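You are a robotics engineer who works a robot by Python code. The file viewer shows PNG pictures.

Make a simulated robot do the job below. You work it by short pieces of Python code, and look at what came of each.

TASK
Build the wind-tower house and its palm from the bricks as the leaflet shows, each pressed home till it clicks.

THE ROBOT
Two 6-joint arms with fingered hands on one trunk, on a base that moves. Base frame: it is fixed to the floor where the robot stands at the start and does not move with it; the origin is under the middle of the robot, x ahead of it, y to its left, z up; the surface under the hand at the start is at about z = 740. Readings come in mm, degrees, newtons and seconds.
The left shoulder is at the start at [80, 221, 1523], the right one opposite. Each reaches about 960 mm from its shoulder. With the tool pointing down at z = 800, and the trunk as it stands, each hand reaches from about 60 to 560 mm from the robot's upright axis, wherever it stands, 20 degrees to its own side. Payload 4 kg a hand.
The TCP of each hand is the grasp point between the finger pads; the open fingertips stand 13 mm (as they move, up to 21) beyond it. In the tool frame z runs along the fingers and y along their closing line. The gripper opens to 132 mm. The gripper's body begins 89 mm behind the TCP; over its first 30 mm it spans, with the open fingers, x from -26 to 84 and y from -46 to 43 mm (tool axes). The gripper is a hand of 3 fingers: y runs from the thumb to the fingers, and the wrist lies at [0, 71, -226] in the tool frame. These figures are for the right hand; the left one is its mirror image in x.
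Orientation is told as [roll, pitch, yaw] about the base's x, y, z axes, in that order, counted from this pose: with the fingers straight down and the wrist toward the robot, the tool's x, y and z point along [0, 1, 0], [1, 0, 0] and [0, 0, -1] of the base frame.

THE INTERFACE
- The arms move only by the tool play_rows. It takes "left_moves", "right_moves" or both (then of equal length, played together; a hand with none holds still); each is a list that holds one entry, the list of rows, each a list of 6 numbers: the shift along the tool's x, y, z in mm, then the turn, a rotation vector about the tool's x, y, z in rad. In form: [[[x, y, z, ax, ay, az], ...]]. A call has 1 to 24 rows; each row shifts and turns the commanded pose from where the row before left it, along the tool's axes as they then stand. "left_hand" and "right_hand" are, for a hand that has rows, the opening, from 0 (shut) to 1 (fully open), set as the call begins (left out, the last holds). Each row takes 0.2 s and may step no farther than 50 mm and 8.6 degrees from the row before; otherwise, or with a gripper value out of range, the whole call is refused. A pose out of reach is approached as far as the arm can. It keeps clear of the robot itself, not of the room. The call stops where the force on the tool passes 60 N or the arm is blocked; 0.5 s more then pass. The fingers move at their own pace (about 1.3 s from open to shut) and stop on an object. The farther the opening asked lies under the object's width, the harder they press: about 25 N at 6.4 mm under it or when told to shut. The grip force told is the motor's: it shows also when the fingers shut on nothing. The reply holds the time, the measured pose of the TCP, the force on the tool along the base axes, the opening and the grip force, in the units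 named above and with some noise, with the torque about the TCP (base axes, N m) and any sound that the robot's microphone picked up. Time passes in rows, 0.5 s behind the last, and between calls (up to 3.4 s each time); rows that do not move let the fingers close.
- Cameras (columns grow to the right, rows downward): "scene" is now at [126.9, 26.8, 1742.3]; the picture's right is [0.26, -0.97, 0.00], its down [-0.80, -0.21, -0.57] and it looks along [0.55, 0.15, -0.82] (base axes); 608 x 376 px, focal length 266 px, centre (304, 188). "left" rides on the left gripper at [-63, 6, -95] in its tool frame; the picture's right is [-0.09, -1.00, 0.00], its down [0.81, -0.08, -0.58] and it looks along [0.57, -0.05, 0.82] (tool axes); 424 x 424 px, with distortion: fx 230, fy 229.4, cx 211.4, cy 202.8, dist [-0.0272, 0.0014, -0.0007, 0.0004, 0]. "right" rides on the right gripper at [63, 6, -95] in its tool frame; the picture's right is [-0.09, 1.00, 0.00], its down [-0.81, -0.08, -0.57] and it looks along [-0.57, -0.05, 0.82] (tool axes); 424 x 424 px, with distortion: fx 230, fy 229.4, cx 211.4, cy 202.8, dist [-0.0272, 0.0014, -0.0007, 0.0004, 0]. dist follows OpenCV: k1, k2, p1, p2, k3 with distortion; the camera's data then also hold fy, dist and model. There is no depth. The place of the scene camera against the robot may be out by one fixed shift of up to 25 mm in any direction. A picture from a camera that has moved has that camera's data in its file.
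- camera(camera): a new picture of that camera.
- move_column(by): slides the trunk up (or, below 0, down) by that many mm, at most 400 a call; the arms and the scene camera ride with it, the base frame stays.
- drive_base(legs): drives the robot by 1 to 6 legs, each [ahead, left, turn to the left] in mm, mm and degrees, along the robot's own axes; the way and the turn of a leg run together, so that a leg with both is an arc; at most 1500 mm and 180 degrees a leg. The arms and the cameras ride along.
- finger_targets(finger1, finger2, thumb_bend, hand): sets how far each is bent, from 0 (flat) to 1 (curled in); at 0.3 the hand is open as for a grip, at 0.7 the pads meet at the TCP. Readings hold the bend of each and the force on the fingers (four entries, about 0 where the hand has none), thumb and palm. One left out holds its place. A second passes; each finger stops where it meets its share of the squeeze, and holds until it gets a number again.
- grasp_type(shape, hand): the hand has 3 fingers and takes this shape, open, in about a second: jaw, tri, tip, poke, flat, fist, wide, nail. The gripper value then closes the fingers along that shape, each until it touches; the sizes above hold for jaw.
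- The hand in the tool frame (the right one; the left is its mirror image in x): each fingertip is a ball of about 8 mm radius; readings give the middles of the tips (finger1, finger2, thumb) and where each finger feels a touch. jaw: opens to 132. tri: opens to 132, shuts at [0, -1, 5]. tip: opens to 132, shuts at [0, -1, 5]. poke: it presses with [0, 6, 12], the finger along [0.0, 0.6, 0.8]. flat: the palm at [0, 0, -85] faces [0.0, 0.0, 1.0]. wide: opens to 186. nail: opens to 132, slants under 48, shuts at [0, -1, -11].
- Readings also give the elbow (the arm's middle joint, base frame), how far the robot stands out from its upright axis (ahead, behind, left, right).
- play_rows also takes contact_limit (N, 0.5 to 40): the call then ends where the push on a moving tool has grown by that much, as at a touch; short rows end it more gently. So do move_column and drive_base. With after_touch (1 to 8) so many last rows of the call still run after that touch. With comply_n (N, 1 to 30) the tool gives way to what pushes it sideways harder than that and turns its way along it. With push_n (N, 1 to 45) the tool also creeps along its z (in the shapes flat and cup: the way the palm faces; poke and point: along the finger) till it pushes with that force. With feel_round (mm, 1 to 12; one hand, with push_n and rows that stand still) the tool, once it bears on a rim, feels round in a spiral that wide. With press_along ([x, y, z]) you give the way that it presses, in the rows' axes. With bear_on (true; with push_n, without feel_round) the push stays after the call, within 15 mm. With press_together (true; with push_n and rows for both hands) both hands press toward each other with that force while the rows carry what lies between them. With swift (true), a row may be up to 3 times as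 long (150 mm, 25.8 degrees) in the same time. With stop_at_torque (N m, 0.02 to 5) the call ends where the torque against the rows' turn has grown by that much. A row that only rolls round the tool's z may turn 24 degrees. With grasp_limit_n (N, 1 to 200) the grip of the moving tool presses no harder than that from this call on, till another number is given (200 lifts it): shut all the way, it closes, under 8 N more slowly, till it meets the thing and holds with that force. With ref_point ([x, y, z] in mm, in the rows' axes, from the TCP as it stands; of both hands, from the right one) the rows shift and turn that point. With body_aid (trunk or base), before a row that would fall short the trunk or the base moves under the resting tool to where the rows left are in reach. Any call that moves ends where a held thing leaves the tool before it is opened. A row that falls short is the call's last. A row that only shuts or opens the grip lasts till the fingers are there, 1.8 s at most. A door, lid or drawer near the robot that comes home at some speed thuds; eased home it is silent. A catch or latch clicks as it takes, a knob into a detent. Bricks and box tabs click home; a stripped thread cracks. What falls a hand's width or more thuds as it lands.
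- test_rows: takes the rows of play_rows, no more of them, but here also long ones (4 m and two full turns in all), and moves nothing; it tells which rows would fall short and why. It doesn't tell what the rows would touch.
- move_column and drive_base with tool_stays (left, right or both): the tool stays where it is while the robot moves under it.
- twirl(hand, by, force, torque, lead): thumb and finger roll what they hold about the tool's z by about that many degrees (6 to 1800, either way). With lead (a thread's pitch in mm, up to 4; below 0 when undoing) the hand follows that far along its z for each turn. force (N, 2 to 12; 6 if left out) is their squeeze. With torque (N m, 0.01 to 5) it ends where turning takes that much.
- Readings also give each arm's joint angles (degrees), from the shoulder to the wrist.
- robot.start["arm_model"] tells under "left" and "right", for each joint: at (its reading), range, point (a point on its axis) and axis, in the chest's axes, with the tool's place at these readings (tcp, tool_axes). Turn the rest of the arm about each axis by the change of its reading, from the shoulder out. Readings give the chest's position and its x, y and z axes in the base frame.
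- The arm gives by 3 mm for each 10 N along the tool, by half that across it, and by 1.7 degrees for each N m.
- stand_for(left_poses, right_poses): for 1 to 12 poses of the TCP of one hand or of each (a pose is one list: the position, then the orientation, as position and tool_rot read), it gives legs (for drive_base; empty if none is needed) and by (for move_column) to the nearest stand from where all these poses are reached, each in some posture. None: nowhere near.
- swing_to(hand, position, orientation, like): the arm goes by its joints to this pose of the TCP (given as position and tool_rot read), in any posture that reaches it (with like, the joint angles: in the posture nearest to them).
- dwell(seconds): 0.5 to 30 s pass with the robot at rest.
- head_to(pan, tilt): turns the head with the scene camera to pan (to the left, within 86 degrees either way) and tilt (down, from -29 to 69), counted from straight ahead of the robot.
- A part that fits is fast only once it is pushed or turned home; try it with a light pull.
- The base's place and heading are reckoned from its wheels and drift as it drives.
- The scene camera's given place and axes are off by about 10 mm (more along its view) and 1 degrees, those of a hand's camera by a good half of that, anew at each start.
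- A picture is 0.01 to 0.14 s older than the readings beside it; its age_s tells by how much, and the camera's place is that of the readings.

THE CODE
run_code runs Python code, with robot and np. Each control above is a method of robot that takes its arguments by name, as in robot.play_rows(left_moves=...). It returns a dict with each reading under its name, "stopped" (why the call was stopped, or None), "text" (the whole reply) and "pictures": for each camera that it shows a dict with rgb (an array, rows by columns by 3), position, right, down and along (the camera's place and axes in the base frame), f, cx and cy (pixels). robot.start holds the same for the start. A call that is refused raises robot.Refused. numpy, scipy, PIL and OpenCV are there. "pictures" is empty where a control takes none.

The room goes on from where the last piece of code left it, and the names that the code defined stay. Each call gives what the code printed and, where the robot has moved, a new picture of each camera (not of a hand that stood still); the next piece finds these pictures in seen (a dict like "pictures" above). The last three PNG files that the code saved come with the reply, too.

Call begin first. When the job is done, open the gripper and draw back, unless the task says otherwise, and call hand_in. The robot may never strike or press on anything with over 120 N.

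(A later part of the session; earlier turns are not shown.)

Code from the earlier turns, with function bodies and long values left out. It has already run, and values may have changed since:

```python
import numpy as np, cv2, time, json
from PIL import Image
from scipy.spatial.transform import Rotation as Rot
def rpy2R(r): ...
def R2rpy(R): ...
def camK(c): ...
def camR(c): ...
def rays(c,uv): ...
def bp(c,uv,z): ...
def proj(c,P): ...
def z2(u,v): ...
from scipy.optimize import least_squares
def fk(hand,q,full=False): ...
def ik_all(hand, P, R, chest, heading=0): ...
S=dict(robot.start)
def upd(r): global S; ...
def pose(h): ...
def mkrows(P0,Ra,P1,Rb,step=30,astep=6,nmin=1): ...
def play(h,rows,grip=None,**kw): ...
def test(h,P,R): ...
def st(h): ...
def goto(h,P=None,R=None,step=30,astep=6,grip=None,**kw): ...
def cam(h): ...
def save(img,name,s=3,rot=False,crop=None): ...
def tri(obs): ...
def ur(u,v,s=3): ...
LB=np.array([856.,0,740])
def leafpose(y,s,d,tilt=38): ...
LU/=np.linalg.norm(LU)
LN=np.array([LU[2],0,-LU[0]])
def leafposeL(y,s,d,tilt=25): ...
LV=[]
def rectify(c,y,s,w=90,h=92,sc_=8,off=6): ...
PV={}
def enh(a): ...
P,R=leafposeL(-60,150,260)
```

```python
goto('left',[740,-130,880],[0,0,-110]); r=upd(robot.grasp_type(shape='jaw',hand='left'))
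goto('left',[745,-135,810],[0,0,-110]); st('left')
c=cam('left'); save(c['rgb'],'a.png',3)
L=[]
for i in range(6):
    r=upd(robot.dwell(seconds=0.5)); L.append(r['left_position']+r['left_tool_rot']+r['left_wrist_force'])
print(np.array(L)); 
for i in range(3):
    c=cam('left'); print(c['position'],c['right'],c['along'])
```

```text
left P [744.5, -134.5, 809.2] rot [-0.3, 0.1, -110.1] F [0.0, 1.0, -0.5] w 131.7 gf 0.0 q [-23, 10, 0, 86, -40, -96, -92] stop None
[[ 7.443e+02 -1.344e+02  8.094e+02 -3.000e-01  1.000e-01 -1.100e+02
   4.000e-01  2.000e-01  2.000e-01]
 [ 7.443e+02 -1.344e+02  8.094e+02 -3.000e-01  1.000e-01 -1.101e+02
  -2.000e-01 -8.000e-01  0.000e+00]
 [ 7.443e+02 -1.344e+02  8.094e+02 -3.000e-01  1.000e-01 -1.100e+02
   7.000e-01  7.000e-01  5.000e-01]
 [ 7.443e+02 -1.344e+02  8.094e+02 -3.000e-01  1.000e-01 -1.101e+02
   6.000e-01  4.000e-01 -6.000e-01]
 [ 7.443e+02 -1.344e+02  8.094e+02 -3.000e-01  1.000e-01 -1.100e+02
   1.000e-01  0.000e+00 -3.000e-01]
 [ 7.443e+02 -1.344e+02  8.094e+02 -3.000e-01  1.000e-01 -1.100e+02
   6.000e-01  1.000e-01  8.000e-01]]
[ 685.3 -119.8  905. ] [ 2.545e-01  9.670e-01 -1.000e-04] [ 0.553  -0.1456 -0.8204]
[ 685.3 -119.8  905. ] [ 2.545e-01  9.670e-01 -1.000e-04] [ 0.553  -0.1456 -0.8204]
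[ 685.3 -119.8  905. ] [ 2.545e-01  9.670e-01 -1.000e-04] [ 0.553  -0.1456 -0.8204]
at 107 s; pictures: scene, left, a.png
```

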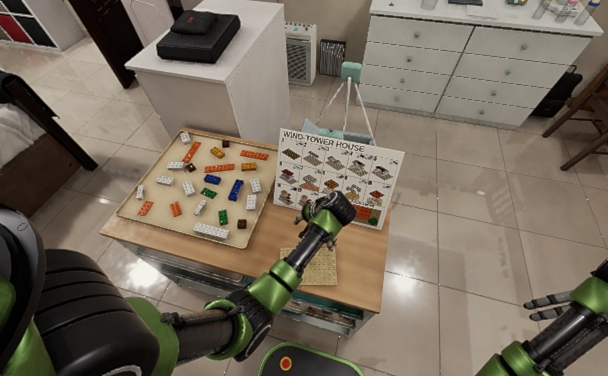

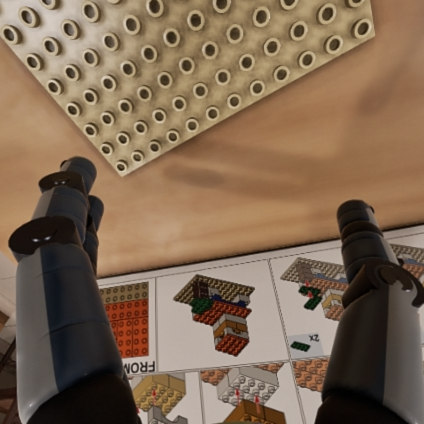

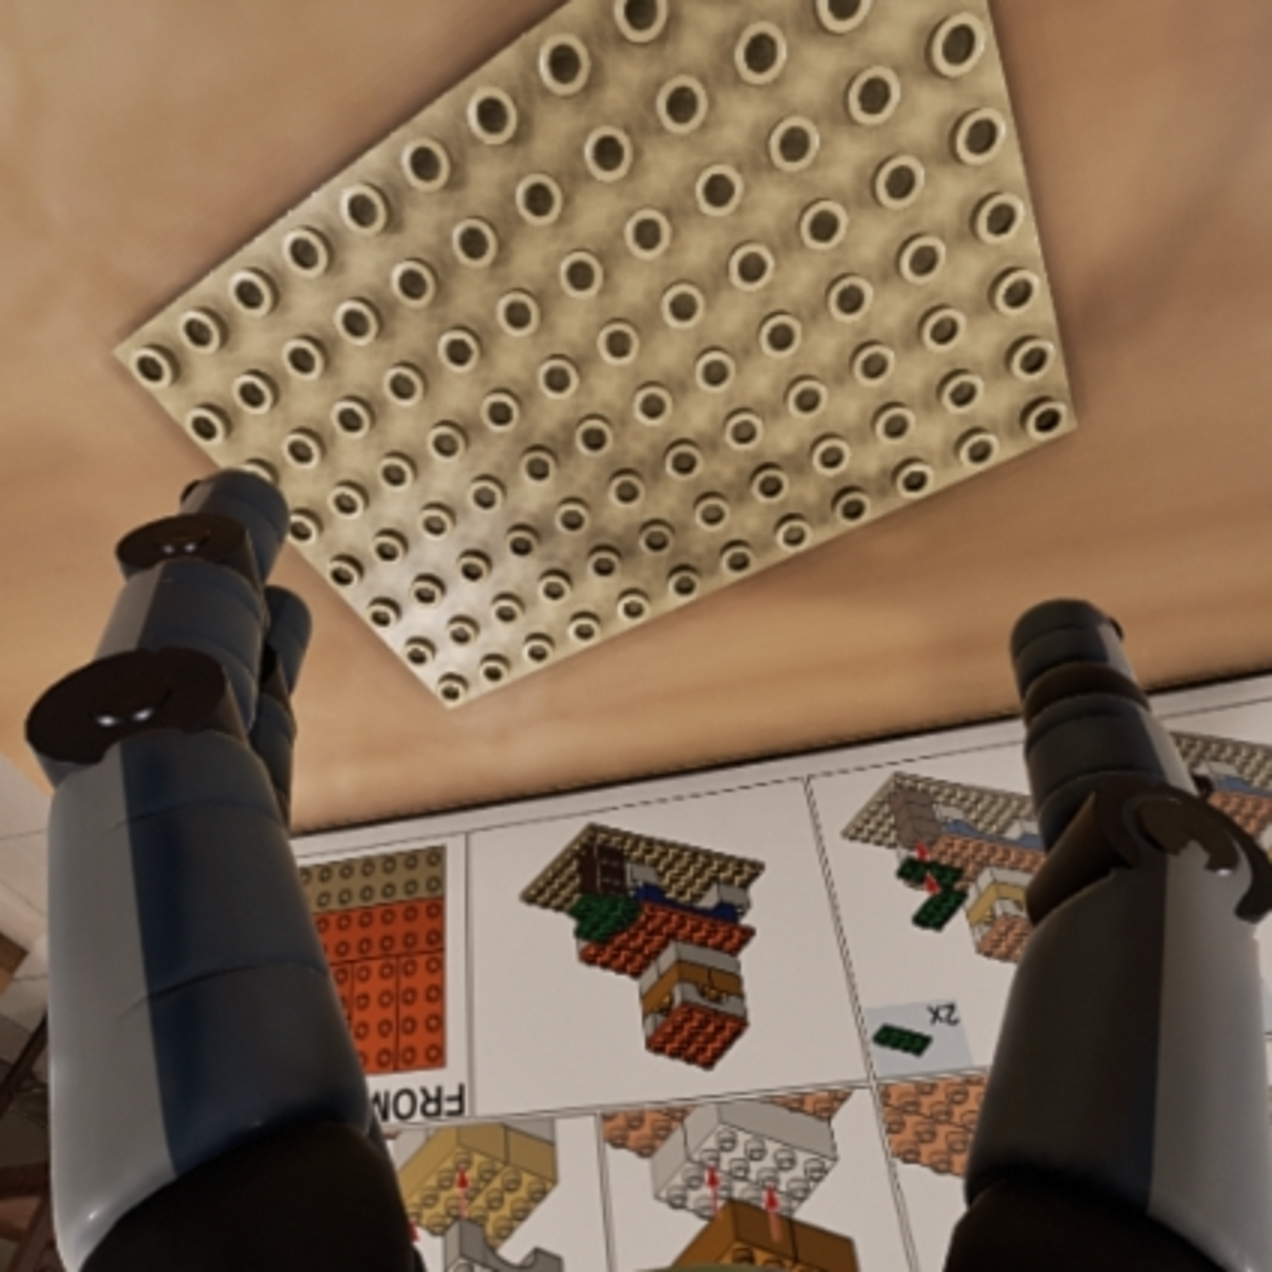

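```python
print(bp(c,[(122,176),(375,37)],746), bp(c,[(450/3,709/3),(1077/3,427/3)],746))
s0=seen['scene']
ims=[cam('left')['rgb']]
for i in range(2):
    r=upd(robot.dwell(seconds=3)); ims.append(cam('left')['rgb'])
print(r['text'])
Image.fromarray(np.hstack([c['rgb']]+ims)).save('a.png')
save(cam('scene')['rgb'],'b.png',4,crop=(100,110,420,320))
```

```text
[[ 749.90843621 -209.18322705  746.        ]
 [ 704.54746517  -28.42755817  746.        ]] [[ 815.10297313 -213.75999575  746.        ]
 [ 768.15387152  -31.85295547  746.        ]]
time_s: 112.7
left_position: [744.3, -134.4, 809.4]
left_tool_rot: [-0.3, 0.1, -110.0]
left_wrist_force: [0.3, 0.5, -0.2]
left_mean force: [0.06, 0.14, 0.14]
left_ft_torque: [-0.01, 0.01, 0.01]
left_grip_width: 131.7
left_gripper_force: 0.1
left_shape: jaw
left_bend: [0.3, 0.3, 0.3]
left_finger forces: [0.0, 0.0, 0.1, 0.0, 0.0, 0.0]
left_fingertips: [[-11.7, 73.3, 5.5], [12.3, 74.3, 4.7], [0.9, -75.2, 4.1]]
left_joint angles: [-22.6, 9.8, 0.0, 86.1, -40.2, -96.4, -91.7]
left_elbow: [407.6, -65.2, 1039.4]
right_position: [628.0, -730.0, 999.1]
right_tool_rot: [0.1, -0.1, 110.0]
right_wrist_force: [0.0, -0.4, -0.6]
right_mean force: [-0.06, -0.03, -0.02]
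right_ft_torque: [-0.02, -0.01, -0.01]
right_grip_width: 131.8
right_gripper_force: 0.0
right_shape: jaw
right_bend: [0.3, 0.3, 0.3]
right_finger forces: [0.1, 0.1, 0.0, 0.0, 0.0, 0.0]
right_fingertips: [[13.2, 74.2, 5.1], [-12.0, 74.3, 4.7], [-0.1, -75.0, 3.5]]
right_joint angles: [33.1, 4.6, 0.0, 126.1, -22.7, -96.3, -152.9]
right_elbow: [364.7, -507.7, 1027.9]
trunk travel left (down, up): [-656.0, 184.0]
robot x, y, heading: [230.0, -250.4, -0.6]
stands out: [557.0, 290.0, 313.0, 564.0]
chest position: [232.9, -250.3, 1402.5]
chest axes: [[1.0, -0.0054, -0.002], [0.0054, 1.0, 0.0008], [0.002, -0.0008, 1.0]]
head pan, tilt: [15.1, 55.3]
at 113 s; pictures: scene, a.png, b.png
```

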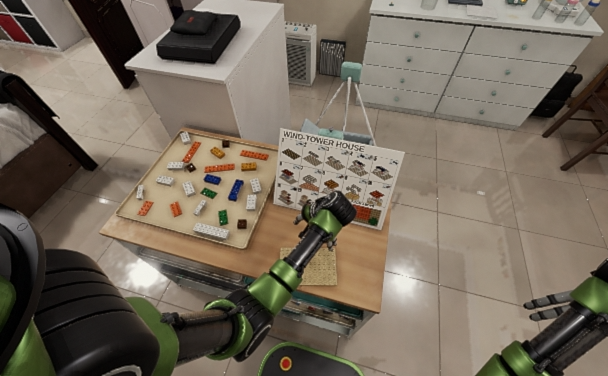

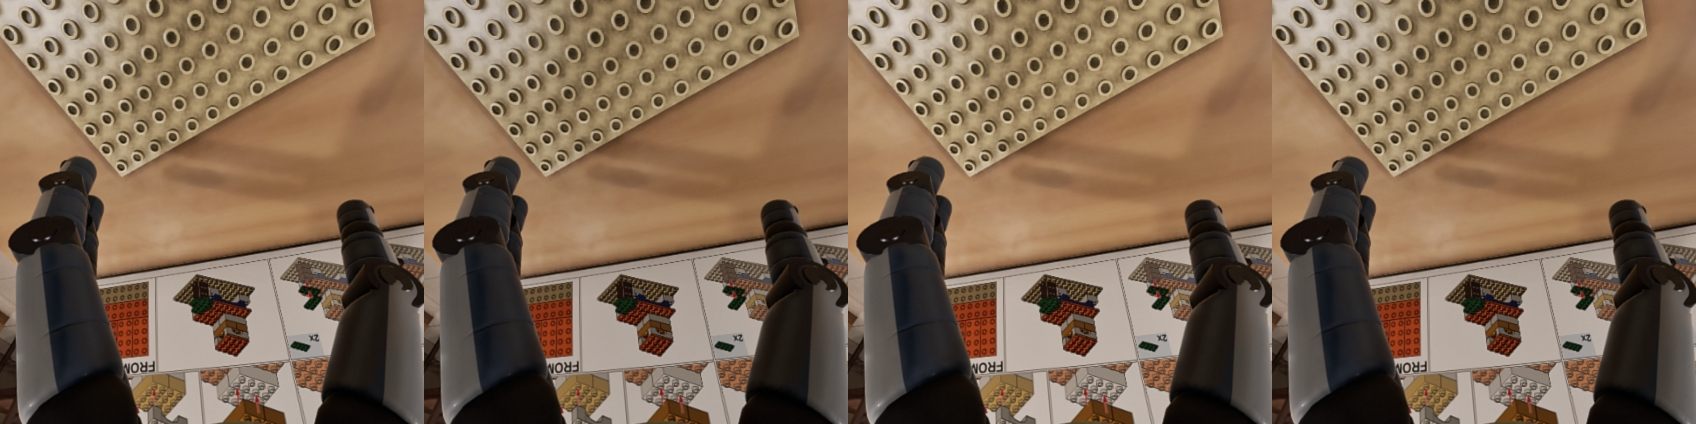

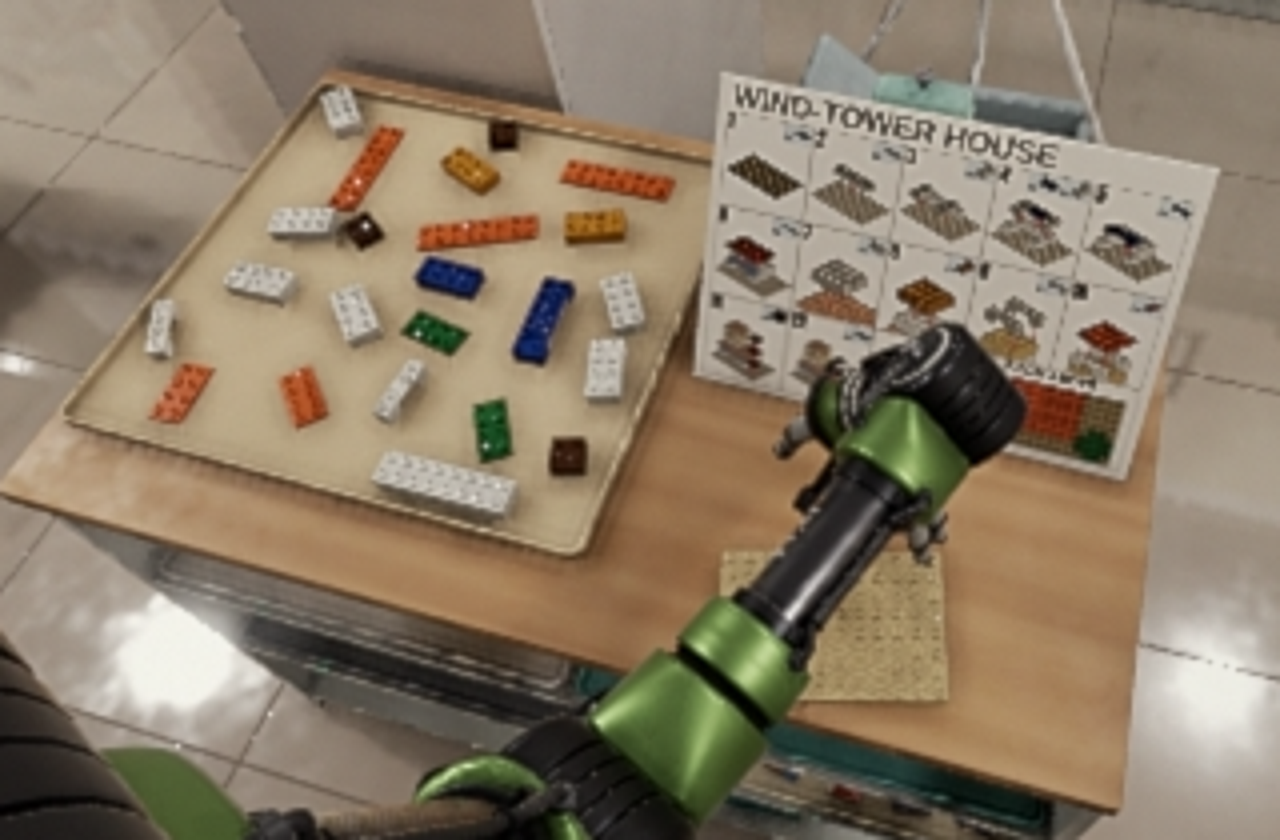

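```python
def T_(P,R):
    T=np.eye(4); T[:3,:3]=R; T[:3,3]=P; return T
def camT(c): return T_(c['position'],camR(c))
def ok(h,P,R): return 'every row' in test(h,P,R)
CAL=[]
ctr=np.array([668,-138,746.])
def viewpose(ctr,yaw,dist,tx,ty,back=-15):
    R=rpy2R([0,0,yaw])@Rot.from_euler('xy',[tx,ty],degrees=True).as_matrix()
    return ctr-R@np.array([back,0,dist]),R
for yaw,dist,tx,ty in [(-110,70,0,0),(-110,130,0,-15),(-90,90,0,10),(-100,90,15,5),(-120,90,-15,0),(-135,60,0,0),(-135,110,0,-25),(-150,90,15,0),(-160,60,0,0),(-150,150,-10,10),(-130,90,0,20),(-120,50,0,0),(-110,180,0,0)]:
    P,R=viewpose(ctr,yaw,dist,tx,ty)
    if not ok('left',P,R): print('skip',yaw,dist); continue
    goto('left',P,R); upd(robot.dwell(seconds=0.7)); c=cam('left'); c['tool']=T_(*pose('left')); c['q']=S['left_joint angles']; CAL.append(c); st('left')
W=np.zeros((424*3,424*5,3),np.uint8)
for i,c in enumerate(CAL): W[i//5*424:(i//5+1)*424,i%5*424:(i%5+1)*424]=c['rgb']
Image.fromarray(W).save('a.png')
Ts=np.array([np.linalg.inv(c['tool'])@camT(c) for c in CAL]); print(Ts.mean(0),Ts.std(0))
```

```text
left P [681.4, -144.1, 817.4] rot [0.2, -0.3, -110.1] F [0.1, -0.4, 0.2] w 131.7 gf 0.1 q [-27, 1, 0, 98, -40, -101, -90] stop None
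left P [712.9, -152.3, 865.8] rot [-15.0, 0.3, -109.8] F [-0.5, 0.0, -0.7] w 131.7 gf 0.0 q [-26, 15, 0, 86, -43, -114, -103] stop None
left P [665.0, -137.5, 837.0] rot [9.7, -0.3, -89.9] F [0.7, -0.1, -0.2] w 131.7 gf 0.0 q [-29, -3, 0, 105, -42, -111, -69] stop None
left P [673.0, -164.3, 833.8] rot [5.2, 15.2, -98.8] F [0.4, 0.6, 0.3] w 131.7 gf 0.0 q [-38, 5, 0, 92, -55, -114, -74] stop None
left P [692.4, -126.2, 831.6] rot [0.2, -14.5, -120.0] F [-0.4, -0.5, 0.4] w 131.7 gf 0.0 q [-16, 1, 0, 102, -25, -96, -108] stop None
left P [678.3, -148.2, 808.4] rot [-0.2, -0.6, -135.1] F [-0.7, -0.4, 0.1] w 131.7 gf 0.0 q [-28, -3, 0, 101, -38, -85, -108] stop None
left P [711.8, -180.6, 840.1] rot [-24.8, 0.1, -135.0] F [-0.1, 0.1, -0.2] w 131.7 gf 0.1 q [-32, 18, 0, 77, -46, -103, -119] stop None
left P [654.2, -162.3, 830.4] rot [0.1, 14.9, -149.9] F [-0.7, -0.5, -0.4] w 131.7 gf 0.1 q [-40, -12, 0, 109, -52, -78, -107] stop None
left P [673.4, -152.5, 807.6] rot [0.0, -0.1, -159.8] F [-0.8, -1.1, 0.9] w 131.7 gf 0.2 q [-26, -8, 0, 106, -30, -70, -130] stop None
left P [684.4, -113.2, 894.7] rot [10.0, -9.7, -152.2] F [0.2, -0.8, -0.4] w 131.7 gf 0.0 q [-11, -5, 0, 119, -13, -84, -138] stop None
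left P [657.2, -129.1, 835.6] rot [19.9, 0.2, -129.6] F [-0.3, 0.2, -0.1] w 131.7 gf 0.1 q [-24, -18, 0, 117, -36, -71, -95] stop None
left P [681.7, -147.8, 796.1] rot [-0.1, -0.2, -120.4] F [-0.5, -0.1, -1.2] w 131.7 gf 0.0 q [-28, -1, 0, 96, -40, -93, -95] stop None
left P [677.2, -142.3, 925.6] rot [0.0, -0.2, -109.7] F [-0.6, 0.3, -0.4] w 131.7 gf 0.1 q [-28, 4, 0, 113, -44, -115, -102] stop None
[[-9.28712425e-02  8.14349838e-01  5.72892904e-01 -6.31327211e+01]
 [-9.95676364e-01 -7.60725043e-02 -5.32726759e-02  6.08026484e+00]
 [ 1.98344040e-04 -5.75363569e-01  8.17895531e-01 -9.43059475e+01]
 [ 0.00000000e+00  0.00000000e+00  0.00000000e+00  1.00000000e+00]] [[1.20750641e-03 6.93249249e-04 1.02726524e-03 1.01483532e+00]
 [1.12087717e-04 1.58499463e-03 1.02430896e-03 9.57975284e-01]
 [1.41429711e-03 1.04209785e-03 7.34008268e-04 5.07445520e-01]
 [0.00000000e+00 0.00000000e+00 0.00000000e+00 0.00000000e+00]]
at 140 s; pictures: scene, left
```

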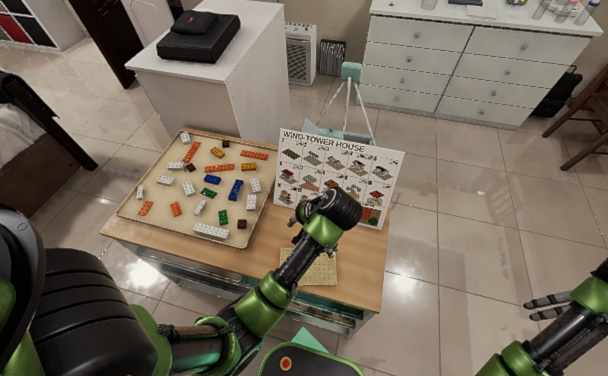

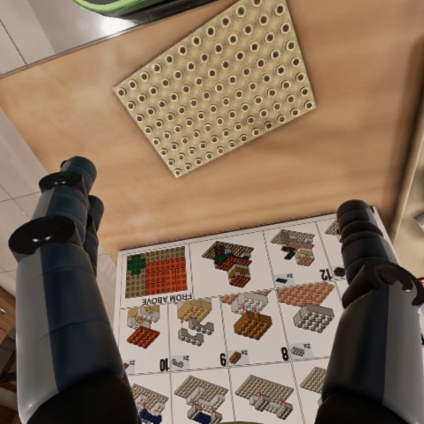

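```python
from scipy.ndimage import map_coordinates, gaussian_filter
KL,DL=camK(CAL[0])
def pj(Tco,X,K=None,D=None):
    # object points -> pixels ; Tco: object in camera
    K=KL if K is None else K; D=DL if D is None else D
    X=np.asarray(X,float); Q=X@Tco[:3,:3].T+Tco[:3,3]
    x=Q[...,0]/Q[...,2]; y=Q[...,1]/Q[...,2]; r2=x*x+y*y
    k=1+D[0]*r2+D[1]*r2*r2
    xd=x*k+2*D[2]*x*y+D[3]*(r2+2*x*x); yd=y*k+D[2]*(r2+2*y*y)+2*D[3]*x*y
    return np.stack([K[0,0]*xd+K[0,2],K[1,1]*yd+K[1,2]],-1)
def Rz(a): return Rot.from_euler('z',a,degrees=True).as_matrix()
inv=np.linalg.inv
def ortho(rgb,Tco,x0,x1,y0,y1,z,s=4,K=None,D=None):
    xx,yy=np.meshgrid(np.arange(x0,x1,1/s),np.arange(y1,y0,-1/s))
    uv=pj(Tco,np.stack([xx,yy,np.full_like(xx,z)],-1),K,D).astype(np.float32)
    return cv2.remap(rgb,uv[...,0],uv[...,1],cv2.INTER_CUBIC)
# plate frame: origin front-left corner, x=u, y=v, z=0 at plate top
bl=np.array([704.5,-28.4]); br=np.array([749.9,-209.2]); ud=(br-bl)/np.linalg.norm(br-bl); print(np.linalg.norm(br-bl))
ang=np.degrees(np.arctan2(ud[1],ud[0])); vd=np.array([-ud[1],ud[0]])
TP=T_(np.r_[(bl+br)/2-96*ud-128*vd,744],Rz(ang)); print(TP,ang)
ims=[ortho(c['rgb'],inv(camT(c))@TP,-20,212,-20,148,4,s=2) for c in CAL[:12]]
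Image.fromarray(np.vstack([np.hstack(ims[i:i+3]) for i in range(0,12,3)])).save('a.png')
```

```text
186.41298238051982
[[ 2.43545269e-01  9.69889531e-01  0.00000000e+00  5.79673794e+02]
 [-9.69889531e-01  2.43545269e-01 -0.00000000e+00 -5.68643995e+01]
 [-0.00000000e+00  0.00000000e+00  1.00000000e+00  7.44000000e+02]
 [ 0.00000000e+00  0.00000000e+00  0.00000000e+00  1.00000000e+00]] -75.9041200409758
at 140 s; pictures: a.png
```

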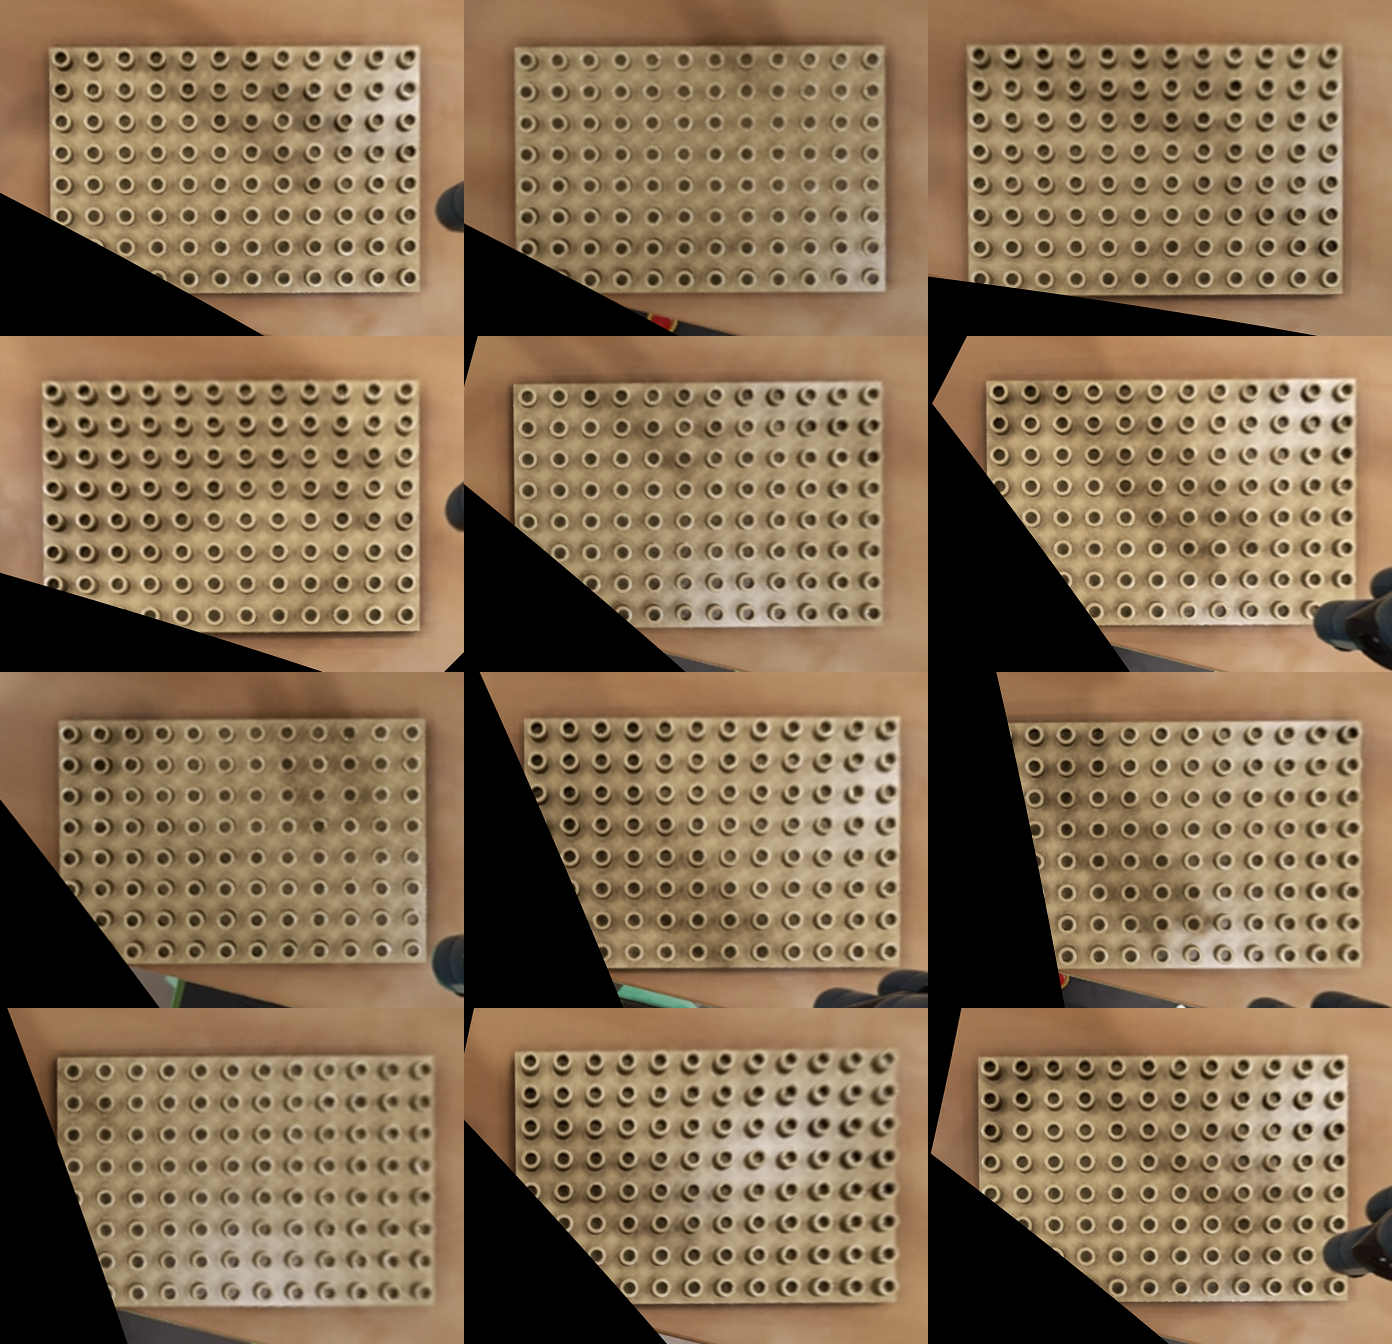

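```python
PITCH=16.0; SH=4.5; RIN=3.1; ROUT=4.7
def gray(rgb): return rgb.astype(np.float32).mean(2)
def samp(G,uv): return map_coordinates(G,[uv[...,1],uv[...,0]],order=1,mode='nearest')
def upimg(rgb,log=True):
    G=gray(rgb)
    if log: G=np.log(G+12)
    return cv2.resize(G,None,fx=4,fy=4,interpolation=cv2.INTER_CUBIC)
def s4(G4,uv): return samp(G4,uv*4+1.5)
TH=np.linspace(0,2*np.pi,24,endpoint=False); CS=np.stack([np.cos(TH),np.sin(TH),0*TH],-1)
def inimg(uv,m=3): return (uv[...,0]>m)&(uv[...,0]<423-m)&(uv[...,1]>m)&(uv[...,1]<423-m)
def ringscore(G4,Tco,C,K=None,D=None):
    # C (...,3) stud top centres
    f=lambda r: s4(G4,pj(Tco,C[...,None,:]+r*CS,K,D))
    m=f(3.9); a=m-f(2.3); b=m-f(5.5)
    return np.tanh(a/0.4).mean(-1)+0.5*np.tanh(b/0.4).mean(-1)
def findstuds(G4,Tco,C,rng=2.0,K=None,D=None):
    g=np.arange(-rng,rng+.01,0.5); dx,dy=np.meshgrid(g,g); O=np.stack([dx.ravel(),dy.ravel(),0*dx.ravel()],-1)
    sc_=ringscore(G4,Tco,C[:,None,:]+O[None],K,D); k=sc_.argmax(1); C1=C+O[k]; q=sc_.max(1)
    rr=np.arange(1.9,4.31,0.1); rad=np.zeros(len(C)); res=np.zeros(len(C))
    for it in range(2):
        I=s4(G4,pj(Tco,C1[:,None,None,:]+CS[None,:,None,:]*rr[None,None,:,None],K,D))
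        I=np.exp(I); dI=np.maximum(np.diff(I,axis=-1),0)**2; rm=(rr[1:]+rr[:-1])/2
        re=(dI*rm).sum(-1)/(dI.sum(-1)+1e-9)
        A=np.c_[CS[:,:2],np.ones(len(TH))]
        for i in range(len(C)):
            w=np.ones(len(TH))
            for j in range(3):
                x=np.linalg.lstsq(A*w[:,None],re[i]*w,rcond=None)[0]; e=re[i]-A@x; w=1/np.sqrt(1+(e/0.2)**2)
            C1[i,:2]+=x[:2]; rad[i]=x[2]; res[i]=np.sqrt(np.mean(e**2))
    return C1,q,rad,res
def grid(nu,nv,z,u0=0,v0=0): return np.array([[(u0+i+.5)*PITCH,(v0+j+.5)*PITCH,z] for i in range(nu) for j in range(nv)])
def dT(x): return T_(x[:3],Rot.from_rotvec(x[3:]).as_matrix())
def pnp(Tco,X,uv,K=None,D=None):
    r=least_squares(lambda x:(pj(Tco@dT(x),X,K,D)-uv).ravel(),np.zeros(6),loss='soft_l1',f_scale=0.3,x_scale=[1,1,1,.01,.01,.01])
    return Tco@dT(r.x),r.fun.reshape(-1,2)
GP=grid(12,8,SH)
for c in CAL:
    G4=upimg(c['rgb']); Tco=inv(camT(c))@TP
    best=(-1,)
    for dx in np.arange(-12,13,1.5):
        for dy in np.arange(-12,13,1.5):
            C=GP+[dx,dy,0]; v=inimg(pj(Tco,C),8); s_=ringscore(G4,Tco,C[v]).clip(0).sum()
            if s_>best[0]: best=(s_,dx,dy)
    Tco=Tco@T_([best[1],best[2],0],np.eye(3))
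    for rng in (4,2,1):
        v=inimg(pj(Tco,GP),10); C1,q,rad,res=findstuds(G4,Tco,GP[v],rng); g=(q>0.45)&(res<0.35)
        uv=pj(Tco,C1[g]); X=GP[v][g]; Tco,e=pnp(Tco,X,uv)
    c['X']=X; c['uv']=uv; c['Tco']=Tco; Tw=camT(c)@Tco
    print(best[1:],len(X),'rms',np.sqrt((e**2).mean()).round(3),'rad',np.median(rad).round(2),(Tw@[96,64,0,1])[:3].round(1),Rot.from_matrix(Tw[:3,:3]).as_euler('xyz',degrees=True).round(2))
```

```text
(np.float64(1.5), np.float64(0.0)) 89 rms 0.065 rad 2.92 [ 666.3 -136.1  741.6] [  0.28   0.12 -75.6 ]
(np.float64(1.5), np.float64(0.0)) 92 rms 0.062 rad 2.86 [ 664.7 -136.   739.5] [ 4.400e-01 -3.000e-02 -7.567e+01]
(np.float64(-3.0), np.float64(1.5)) 94 rms 0.069 rad 2.9 [ 665.5 -131.9  743.7] [  0.25   0.24 -75.64]
(np.float64(-1.5), np.float64(0.0)) 91 rms 0.063 rad 2.89 [ 665.1 -133.2  744.4] [  0.08   0.13 -75.59]
(np.float64(1.5), np.float64(0.0)) 87 rms 0.065 rad 2.89 [ 665.7 -137.8  739.9] [ 3.400e-01 -7.000e-02 -7.547e+01]
(np.float64(6.0), np.float64(1.5)) 83 rms 0.074 rad 2.92 [ 668.7 -140.5  741.2] [ 3.500e-01 -7.000e-02 -7.563e+01]
(np.float64(4.5), np.float64(-1.5)) 90 rms 0.058 rad 2.87 [ 664.5 -137.9  738.4] [  0.31  -0.21 -75.61]
(np.float64(9.0), np.float64(0.0)) 85 rms 0.065 rad 2.9 [ 667.4 -142.7  743.8] [ 1.900e-01 -6.000e-02 -7.568e+01]
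(np.float64(-7.5), np.float64(-3.0)) 75 rms 0.073 rad 2.92 [ 661.2 -128.2  742.2] [  0.16  -0.16 -75.6 ]
(np.float64(-7.5), np.float64(-3.0)) 81 rms 0.056 rad 2.83 [ 660.5 -128.1  742.7] [  0.1   -0.21 -75.65]
(np.float64(6.0), np.float64(1.5)) 86 rms 0.069 rad 2.83 [ 666.8 -139.5  745.9] [  0.28  -0.08 -75.5 ]
(np.float64(1.5), np.float64(0.0)) 85 rms 0.074 rad 2.93 [ 665.8 -136.7  741.9] [ 2.800e-01  6.000e-02 -7.561e+01]
(np.float64(1.5), np.float64(1.5)) 93 rms 0.064 rad 2.79 [ 667.3 -135.7  742.7] [ 5.400e-01  2.000e-02 -7.558e+01]
at 140 s; pictures: none, as the robot has not moved
```

```python
np.set_printoptions(suppress=True,precision=3,linewidth=160)
for i in (8,9):
    c=CAL[i]; G4=upimg(c['rgb']); Tco=c['Tco']@T_([16,0,0],np.eye(3))
    v=inimg(pj(Tco,GP),10); C1,q,rad,res=findstuds(G4,Tco,GP[v],1); g=(q>0.45)&(res<0.35)
    c['uv']=pj(Tco,C1[g]); c['X']=GP[v][g]; c['Tco'],e=pnp(Tco,c['X'],c['uv']); print(g.sum(),v.sum())
TTC0=Ts.mean(0); U,_,Vt=np.linalg.svd(TTC0[:3,:3]); TTC0[:3,:3]=U@Vt
def lg(T): return np.r_[T[:3,3],np.degrees(Rot.from_matrix(T[:3,:3]).as_rotvec())]
def fkT(c): 
    P,R=fk('left',c['q']); return T_(P+np.array([232.9,-250.3,1402.5]),R)
for name,fn in (('tool',lambda c:c['tool']),('cam',lambda c:camT(c)@inv(TTC0))):
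  for fs in (0,1):
    def f(x):
        X=TTC0@dT(x[:6]); W=TP@dT(x[6:12]); out=[]
        for c in CAL:
            Tco=c['Tco'].copy(); Tco[:3,3]*=1+fs*x[12]
            E=inv(W@T_([96,64,0],np.eye(3)))@fn(c)@X@Tco@T_([96,64,0],np.eye(3)); e=lg(E); e[3:]*=5; out.append(e)
        return np.concatenate(out)
    r=least_squares(f,np.zeros(13),x_scale=[1,1,1,.01,.01,.01]*2+[.01])
    E=r.fun.reshape(-1,6); E[:,3:]/=5
    print(name,'scale',r.x[12],'X',(TTC0@dT(r.x[:6]))[:3,3],np.degrees(r.x[3:6]),'W',lg(TP@dT(r.x[6:12])),'\nstd',E.std(0))
    if fs: print(E.round(2))
```

```text
83 83
89 89
tool scale 0.0 X [-71.549  12.06  -97.913] [ 0.249 -0.067 -0.233] W [569.283 -61.432 745.334  -0.009   0.003 -75.453] 
std [0.452 0.543 0.552 0.096 0.039 0.066]
tool scale 0.004547011801771834 X [-71.838  12.153 -98.819] [ 0.25  -0.066 -0.233] W [568.784 -61.096 745.352  -0.008   0.003 -75.452] 
std [0.448 0.538 0.535 0.096 0.039 0.066]
[[ 0.78  0.49  0.9   0.05 -0.05 -0.04]
 [ 0.    0.99 -0.27  0.17 -0.04 -0.07]
 [-0.64 -0.57  0.14 -0.11 -0.    0.07]
 [-0.42  0.06 -0.03 -0.12  0.04  0.03]
 [ 0.71 -0.32 -1.18  0.16  0.02  0.07]
 [-0.26 -0.59  0.11 -0.02 -0.02  0.04]
 [-0.13 -0.3   0.08  0.13  0.   -0.01]
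 [-0.12 -0.22 -0.52 -0.06  0.04 -0.01]
 [-0.51  0.69  0.09 -0.11 -0.04  0.07]
 [-0.36  0.02 -0.53 -0.04 -0.02 -0.11]
 [ 0.33 -0.04  0.75 -0.02  0.05 -0.02]
 [ 0.57  0.64 -0.06 -0.05  0.07 -0.11]
 [ 0.05 -0.86  0.52  0.02 -0.05  0.09]]
cam scale 0.0 X [-70.59   12.22  -98.705] [ 0.305  0.023 -0.181] W [570.048 -61.763 746.263   0.091   0.081 -75.443] 
std [0.614 0.802 0.441 0.109 0.052 0.05 ]
cam scale 0.0033795593135561887 X [-70.803  12.291 -99.378] [ 0.305  0.023 -0.181] W [569.678 -61.513 746.277   0.092   0.081 -75.443] 
std [0.614 0.808 0.412 0.109 0.052 0.05 ]
[[ 0.61  0.04 -0.24 -0.05  0.08  0.01]
 [ 0.86 -0.74 -0.45  0.14 -0.03 -0.04]
 [-0.2   0.38  0.26 -0.09  0.07 -0.06]
 [ 0.04 -0.81 -0.05 -0.22 -0.    0.07]
 [-0.64 -0.11 -0.52  0.   -0.03  0.06]
 [ 1.06  2.09 -0.55  0.08  0.02 -0.02]
 [-0.57 -0.37 -0.42  0.1  -0.09  0.03]
 [ 0.59  0.7   0.1  -0.    0.03 -0.01]
 [-0.41  0.43  0.43  0.    0.    0.  ]
 [-0.79 -1.09  0.05 -0.1  -0.06 -0.12]
 [-0.26 -0.59  0.86 -0.04 -0.05  0.06]
 [-0.72 -0.41  0.13 -0.03  0.08 -0.  ]
 [ 0.42  0.48  0.4   0.21 -0.02  0.02]]
at 140 s; pictures: none, as the robot has not moved
```

```python
def f(x):
    X=TTC0@dT(x[:6]); W=TP@dT(x[6:12]); out=[]
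    for c in CAL:
      for fn,w in ((lambda c:c['tool'],1),(lambda c:camT(c)@inv(TTC0),0.7)):
        E=inv(W@T_([96,64,0],np.eye(3)))@fn(c)@X@c['Tco']@T_([96,64,0],np.eye(3)); e=lg(E); e[3:]*=5; out.append(e*w)
    return np.concatenate(out)
r=least_squares(f,np.zeros(12),x_scale=[1,1,1,.01,.01,.01]*2)
TTC=TTC0@dT(r.x[:6]); TPW=TP@dT(r.x[6:12]); print(TTC,lg(TPW))
for i in (0,2,5,8,11,10,3):
    c=CAL[i]; G4=upimg(c['rgb'][...,::-1],log=False); Tco=c['Tco']; cp=inv(Tco)[:3,3]
    A=c['rgb'].astype(np.float32); Cc=cv2.resize(A[...,1]/(A[...,0]+1)*200,None,fx=4,fy=4,interpolation=cv2.INTER_CUBIC)
    out=[]
    for nm,p0,t,n in (('far',[0,128],[16,0],[0,1]),('right',[192,0],[0,16],[1,0]),('left',[0,0],[0,16],[-1,0]),('near',[0,0],[16,0],[0,-1])):
        N=12 if t[0] else 8; pts=np.array(p0)+np.outer(np.arange(1,N),t); d=np.arange(-5,5,.05)
        X=np.concatenate([pts[:,None,:]+d[None,:,None]*np.array(n),np.full((len(pts),len(d),1),SH)],-1)
        uv=pj(Tco,X); v=inimg(uv).all(1)
        if v.sum()<2: continue
        pr=np.median(s4(G4,uv[v]),0); g=-np.gradient(gaussian_filter(pr,3)); k=g.argmax()
        off=np.array(n)@(np.array(p0)-cp[:2]); H=cp[2]-SH
        out.append((nm,round(d[k],2),'tan',round(off/H,2),'h',round(-d[k]*H/(off+d[k]),2)))
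    print(i,out)
c=CAL[11]; im=cv2.resize(c['rgb'],None,fx=3,fy=3,interpolation=cv2.INTER_CUBIC)
for t in S['left_fingertips']:
    for T,col in ((TTC,(0,255,0)),(TTC0,(255,0,0))):
        q=inv(T)@np.r_[t,1]; uv=pj(inv(T),t); cv2.circle(im,tuple(int(a) for a in uv*3+1),int(3*230*8/q[2]),col,1)
Image.fromarray(im).save('a.png')
```

```text
[[ -0.096   0.817   0.569 -71.234]
 [ -0.995  -0.08   -0.052  12.112]
 [  0.003  -0.572   0.821 -98.174]
 [  0.      0.      0.      1.   ]] [569.535 -61.54  745.64    0.024   0.028 -75.45 ]
0 [('far', np.float64(-3.0), 'tan', np.float64(0.65), 'h', np.float64(4.78)), ('right', np.float64(-3.0), 'tan', np.float64(0.7), 'h', np.float64(4.38)), ('left', np.float64(-1.95), 'tan', np.float64(0.46), 'h', np.float64(4.32)), ('near', np.float64(-0.65), 'tan', np.float64(0.13), 'h', np.float64(5.08))]
2 [('far', np.float64(-3.25), 'tan', np.float64(0.82), 'h', np.float64(4.03)), ('right', np.float64(-2.65), 'tan', np.float64(0.61), 'h', np.float64(4.47)), ('left', np.float64(-2.3), 'tan', np.float64(0.51), 'h', np.float64(4.61)), ('near', np.float64(-0.0), 'tan', np.float64(-0.08), 'h', np.float64(-0.0))]
5 [('far', np.float64(-2.6), 'tan', np.float64(0.57), 'h', np.float64(4.71)), ('right', np.float64(-3.7), 'tan', np.float64(0.87), 'h', np.float64(4.38)), ('left', np.float64(-1.65), 'tan', np.float64(0.36), 'h', np.float64(4.78)), ('near', np.float64(-1.25), 'tan', np.float64(0.25), 'h', np.float64(5.23))]
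8 [('far', np.float64(-2.15), 'tan', np.float64(0.45), 'h', np.float64(4.94)), ('right', np.float64(-3.85), 'tan', np.float64(0.94), 'h', np.float64(4.19)), ('near', np.float64(-1.95), 'tan', np.float64(0.37), 'h', np.float64(5.41))]
11 [('far', np.float64(-3.1), 'tan', np.float64(0.7), 'h', np.float64(4.6)), ('right', np.float64(-3.6), 'tan', np.float64(0.85), 'h', np.float64(4.36)), ('left', np.float64(-2.15), 'tan', np.float64(0.48), 'h', np.float64(4.65)), ('near', np.float64(-0.95), 'tan', np.float64(0.19), 'h', np.float64(5.17))]
10 [('far', np.float64(-3.55), 'tan', np.float64(0.84), 'h', np.float64(4.32)), ('right', np.float64(-4.7), 'tan', np.float64(1.17), 'h', np.float64(4.11)), ('left', np.float64(-0.4), 'tan', np.float64(0.08), 'h', np.float64(4.93)), ('near', np.float64(-0.15), 'tan', np.float64(-0.01), 'h', np.float64(-22.27))]
3 [('far', np.float64(-3.85), 'tan', np.float64(0.84), 'h', np.float64(4.71)), ('right', np.float64(-1.8), 'tan', np.float64(0.39), 'h', np.float64(4.78)), ('left', np.float64(-3.55), 'tan', np.float64(0.75), 'h', np.float64(4.86)), ('near', np.float64(0.1), 'tan', np.float64(-0.08), 'h', np.float64(1.25))]
at 140 s; pictures: a.png
```

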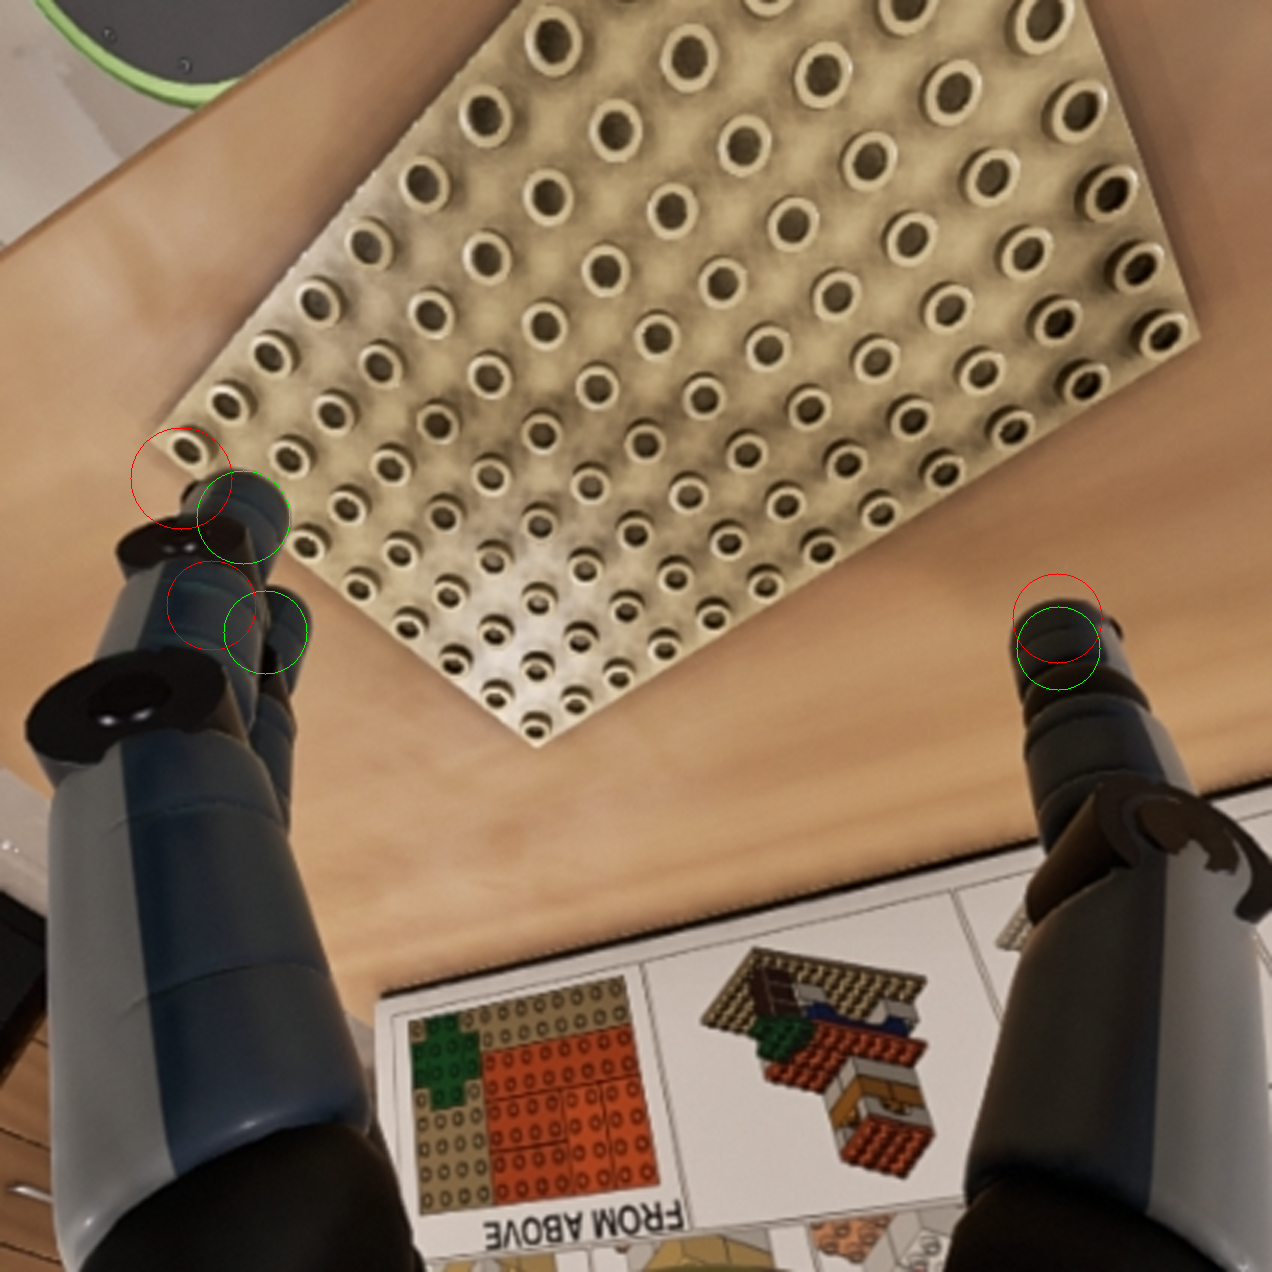

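```python
Z=[0,0,0,0,0,0]
TIPS={}
pics=[]
for sh in ('jaw','nail','tip'):
    upd(robot.grasp_type(shape=sh,hand='left')); L=[]
    for g in (1,.9,.75,.6,.5,.4,.33,.27,.22,.17,.12,.06,0):
        play('left',[Z],grip=g); t=np.array(S['left_fingertips']); L.append(np.r_[g,S['left_grip_width'],t.ravel(),S['left_bend']])
        if g in (.27,0): pics.append(cam('left')['rgb'])
    TIPS[sh]=np.array(L); print(sh); print(TIPS[sh].round(2))
upd(robot.grasp_type(shape='jaw',hand='left'))
Image.fromarray(np.vstack([np.hstack(pics[0::2]),np.hstack(pics[1::2])])).save('a.png')
```

```text
jaw
[[  1.   131.7  -11.7   73.3    5.5   12.3   74.3    4.7    0.9  -75.2    4.1    0.3    0.3    0.3 ]
 [  0.9  117.3  -12.7   66.1    5.9   12.3   65.8    6.    -0.2  -66.5    3.9    0.35   0.35   0.34]
 [  0.75  97.1  -11.5   57.     5.2   11.2   56.7    5.4    0.3  -58.1    3.4    0.4    0.4    0.41]
 [  0.6   79.8  -12.2   47.     5.9   11.8   46.6    5.8   -0.1  -48.6    4.7    0.46   0.46   0.46]
 [  0.5   65.2  -12.1   40.6    4.7   12.6   41.4    5.3   -0.4  -42.1    3.9    0.5    0.5    0.5 ]
 [  0.4   52.   -11.9   33.3    5.5   12.1   32.8    5.2    0.4  -33.7    4.4    0.55   0.55   0.54]
 [  0.33  42.9  -12.4   28.8    4.8   12.5   29.     4.5   -0.2  -29.7    2.9    0.57   0.57   0.57]
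 [  0.27  34.3  -11.4   24.6    5.4   11.4   24.6    5.3    0.   -26.1    3.5    0.6    0.6    0.6 ]
 [  0.22  26.6  -11.9   20.5    4.3   11.4   20.5    4.3    0.1  -22.1    3.9    0.62   0.62   0.62]
 [  0.17  22.2  -12.6   16.4    4.    11.8   16.9    4.4   -0.2  -17.3    2.7    0.65   0.65   0.63]
 [  0.12  14.7  -11.5   16.3    4.6   11.9   16.5    6.     0.1  -16.7    4.     0.65   0.65   0.65]
 [  0.06   6.7  -11.3   10.6    4.9   12.1   10.8    4.7    0.4  -12.2    3.4    0.68   0.68   0.68]
 [  0.     0.2  -11.9    1.9    2.7   12.2    2.3    2.7   -0.2   -0.4    1.     0.73   0.73   0.76]]
nail
[[  1.   132.2  -11.8   73.7    5.1   12.5   73.6    5.2   -0.5  -75.2    4.4    0.3    0.3    0.27]
 [  0.9  118.3  -12.    64.3    5.4   13.    64.8    6.8   -0.3  -64.7    4.8    0.36   0.36   0.34]
 [  0.75  99.6  -11.3   57.     4.4   11.2   56.8    5.3   -0.4  -58.     4.3    0.41   0.41   0.4 ]
 [  0.6   78.6  -11.8   46.9    5.6   12.1   48.     6.1    0.2  -48.3    3.7    0.46   0.46   0.46]
 [  0.5   66.2  -11.6   32.6    2.1   12.    32.2    2.     0.2  -28.9   -0.2    0.57   0.57   0.52]
 [  0.4   53.4  -11.6   33.    -7.    11.9   33.1   -7.2    0.   -32.8   -8.4    0.58   0.58   0.48]
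 [  0.33  43.6  -11.9   30.3  -10.4   12.5   30.4  -10.7   -0.2  -31.4  -12.3    0.61   0.61   0.48]
 [  0.27  35.7  -12.2   25.3  -11.6   11.8   25.4  -11.4   -0.3  -25.8  -12.1    0.64   0.64   0.48]
 [  0.22  29.2  -11.8   22.3  -10.8   11.9   22.5  -11.    -0.5  -22.9  -12.9    0.67   0.67   0.48]
 [  0.17  22.   -11.8   18.3  -10.9   11.9   18.7  -10.4   -0.4  -19.4  -13.6    0.7    0.7    0.48]
 [  0.12  14.9  -12.5   14.6  -12.1   12.    13.7  -12.4   -0.4  -12.9  -13.9    0.72   0.72   0.53]
 [  0.06   7.2  -12.    11.1  -10.7   12.7   11.   -10.7    0.1  -11.8  -12.     0.73   0.73   0.55]
 [  0.     0.   -12.1    2.8  -13.3   12.1    1.9  -12.8   -0.8   -1.7  -15.5    0.78   0.78   0.63]]
tip
[[  1.   131.7  -11.7   73.2    5.3   11.5   73.1    5.7   -0.1  -74.5    4.     0.31   0.31   0.3 ]
 [  0.9  119.7  -12.2   67.2    5.9   12.1   67.2    6.1    0.8  -67.8    4.6    0.34   0.34   0.34]
 [  0.75  94.4  -11.7   55.5    4.6   12.1   54.3    5.2   -0.7  -53.7    5.     0.42   0.42   0.41]
 [  0.6   78.1  -11.6   46.9    5.4   11.3   46.3    4.9   -0.6  -48.4    4.3    0.46   0.46   0.46]
 [  0.5   56.2  -12.1   36.4    5.    11.1   36.3    5.    -0.7  -35.8    2.9    0.53   0.53   0.53]
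 [  0.4   51.9  -12.2   33.6    5.5   11.9   33.8    4.8    0.   -34.8    4.3    0.55   0.55   0.54]
 [  0.33  43.5  -12.1   29.1    5.5   13.2   29.4    5.7    0.6  -29.8    4.2    0.57   0.57   0.57]
 [  0.27  36.3  -12.2   25.5    4.3   12.4   24.9    5.4    0.   -27.2    5.3    0.6    0.6    0.59]
 [  0.22  27.7  -12.1   19.5    5.1   11.1   19.8    5.6    0.2  -20.3    3.4    0.63   0.63   0.62]
 [  0.17  20.3  -11.8   17.3    4.8   11.9   16.5    5.     0.1  -17.     3.     0.65   0.65   0.64]
 [  0.12  15.9  -12.3   12.3    4.6   12.9   12.8    4.6    0.   -13.7    3.     0.67   0.67   0.66]
 [  0.06   7.3  -12.    11.6    5.    10.5   12.3    5.1    0.2  -13.4    4.7    0.68   0.68   0.68]
 [  0.     0.   -12.1    2.5    3.6   12.     2.     3.8   -0.1   -0.9    0.9    0.73   0.73   0.74]]
at 184 s; pictures: scene, a.png
```

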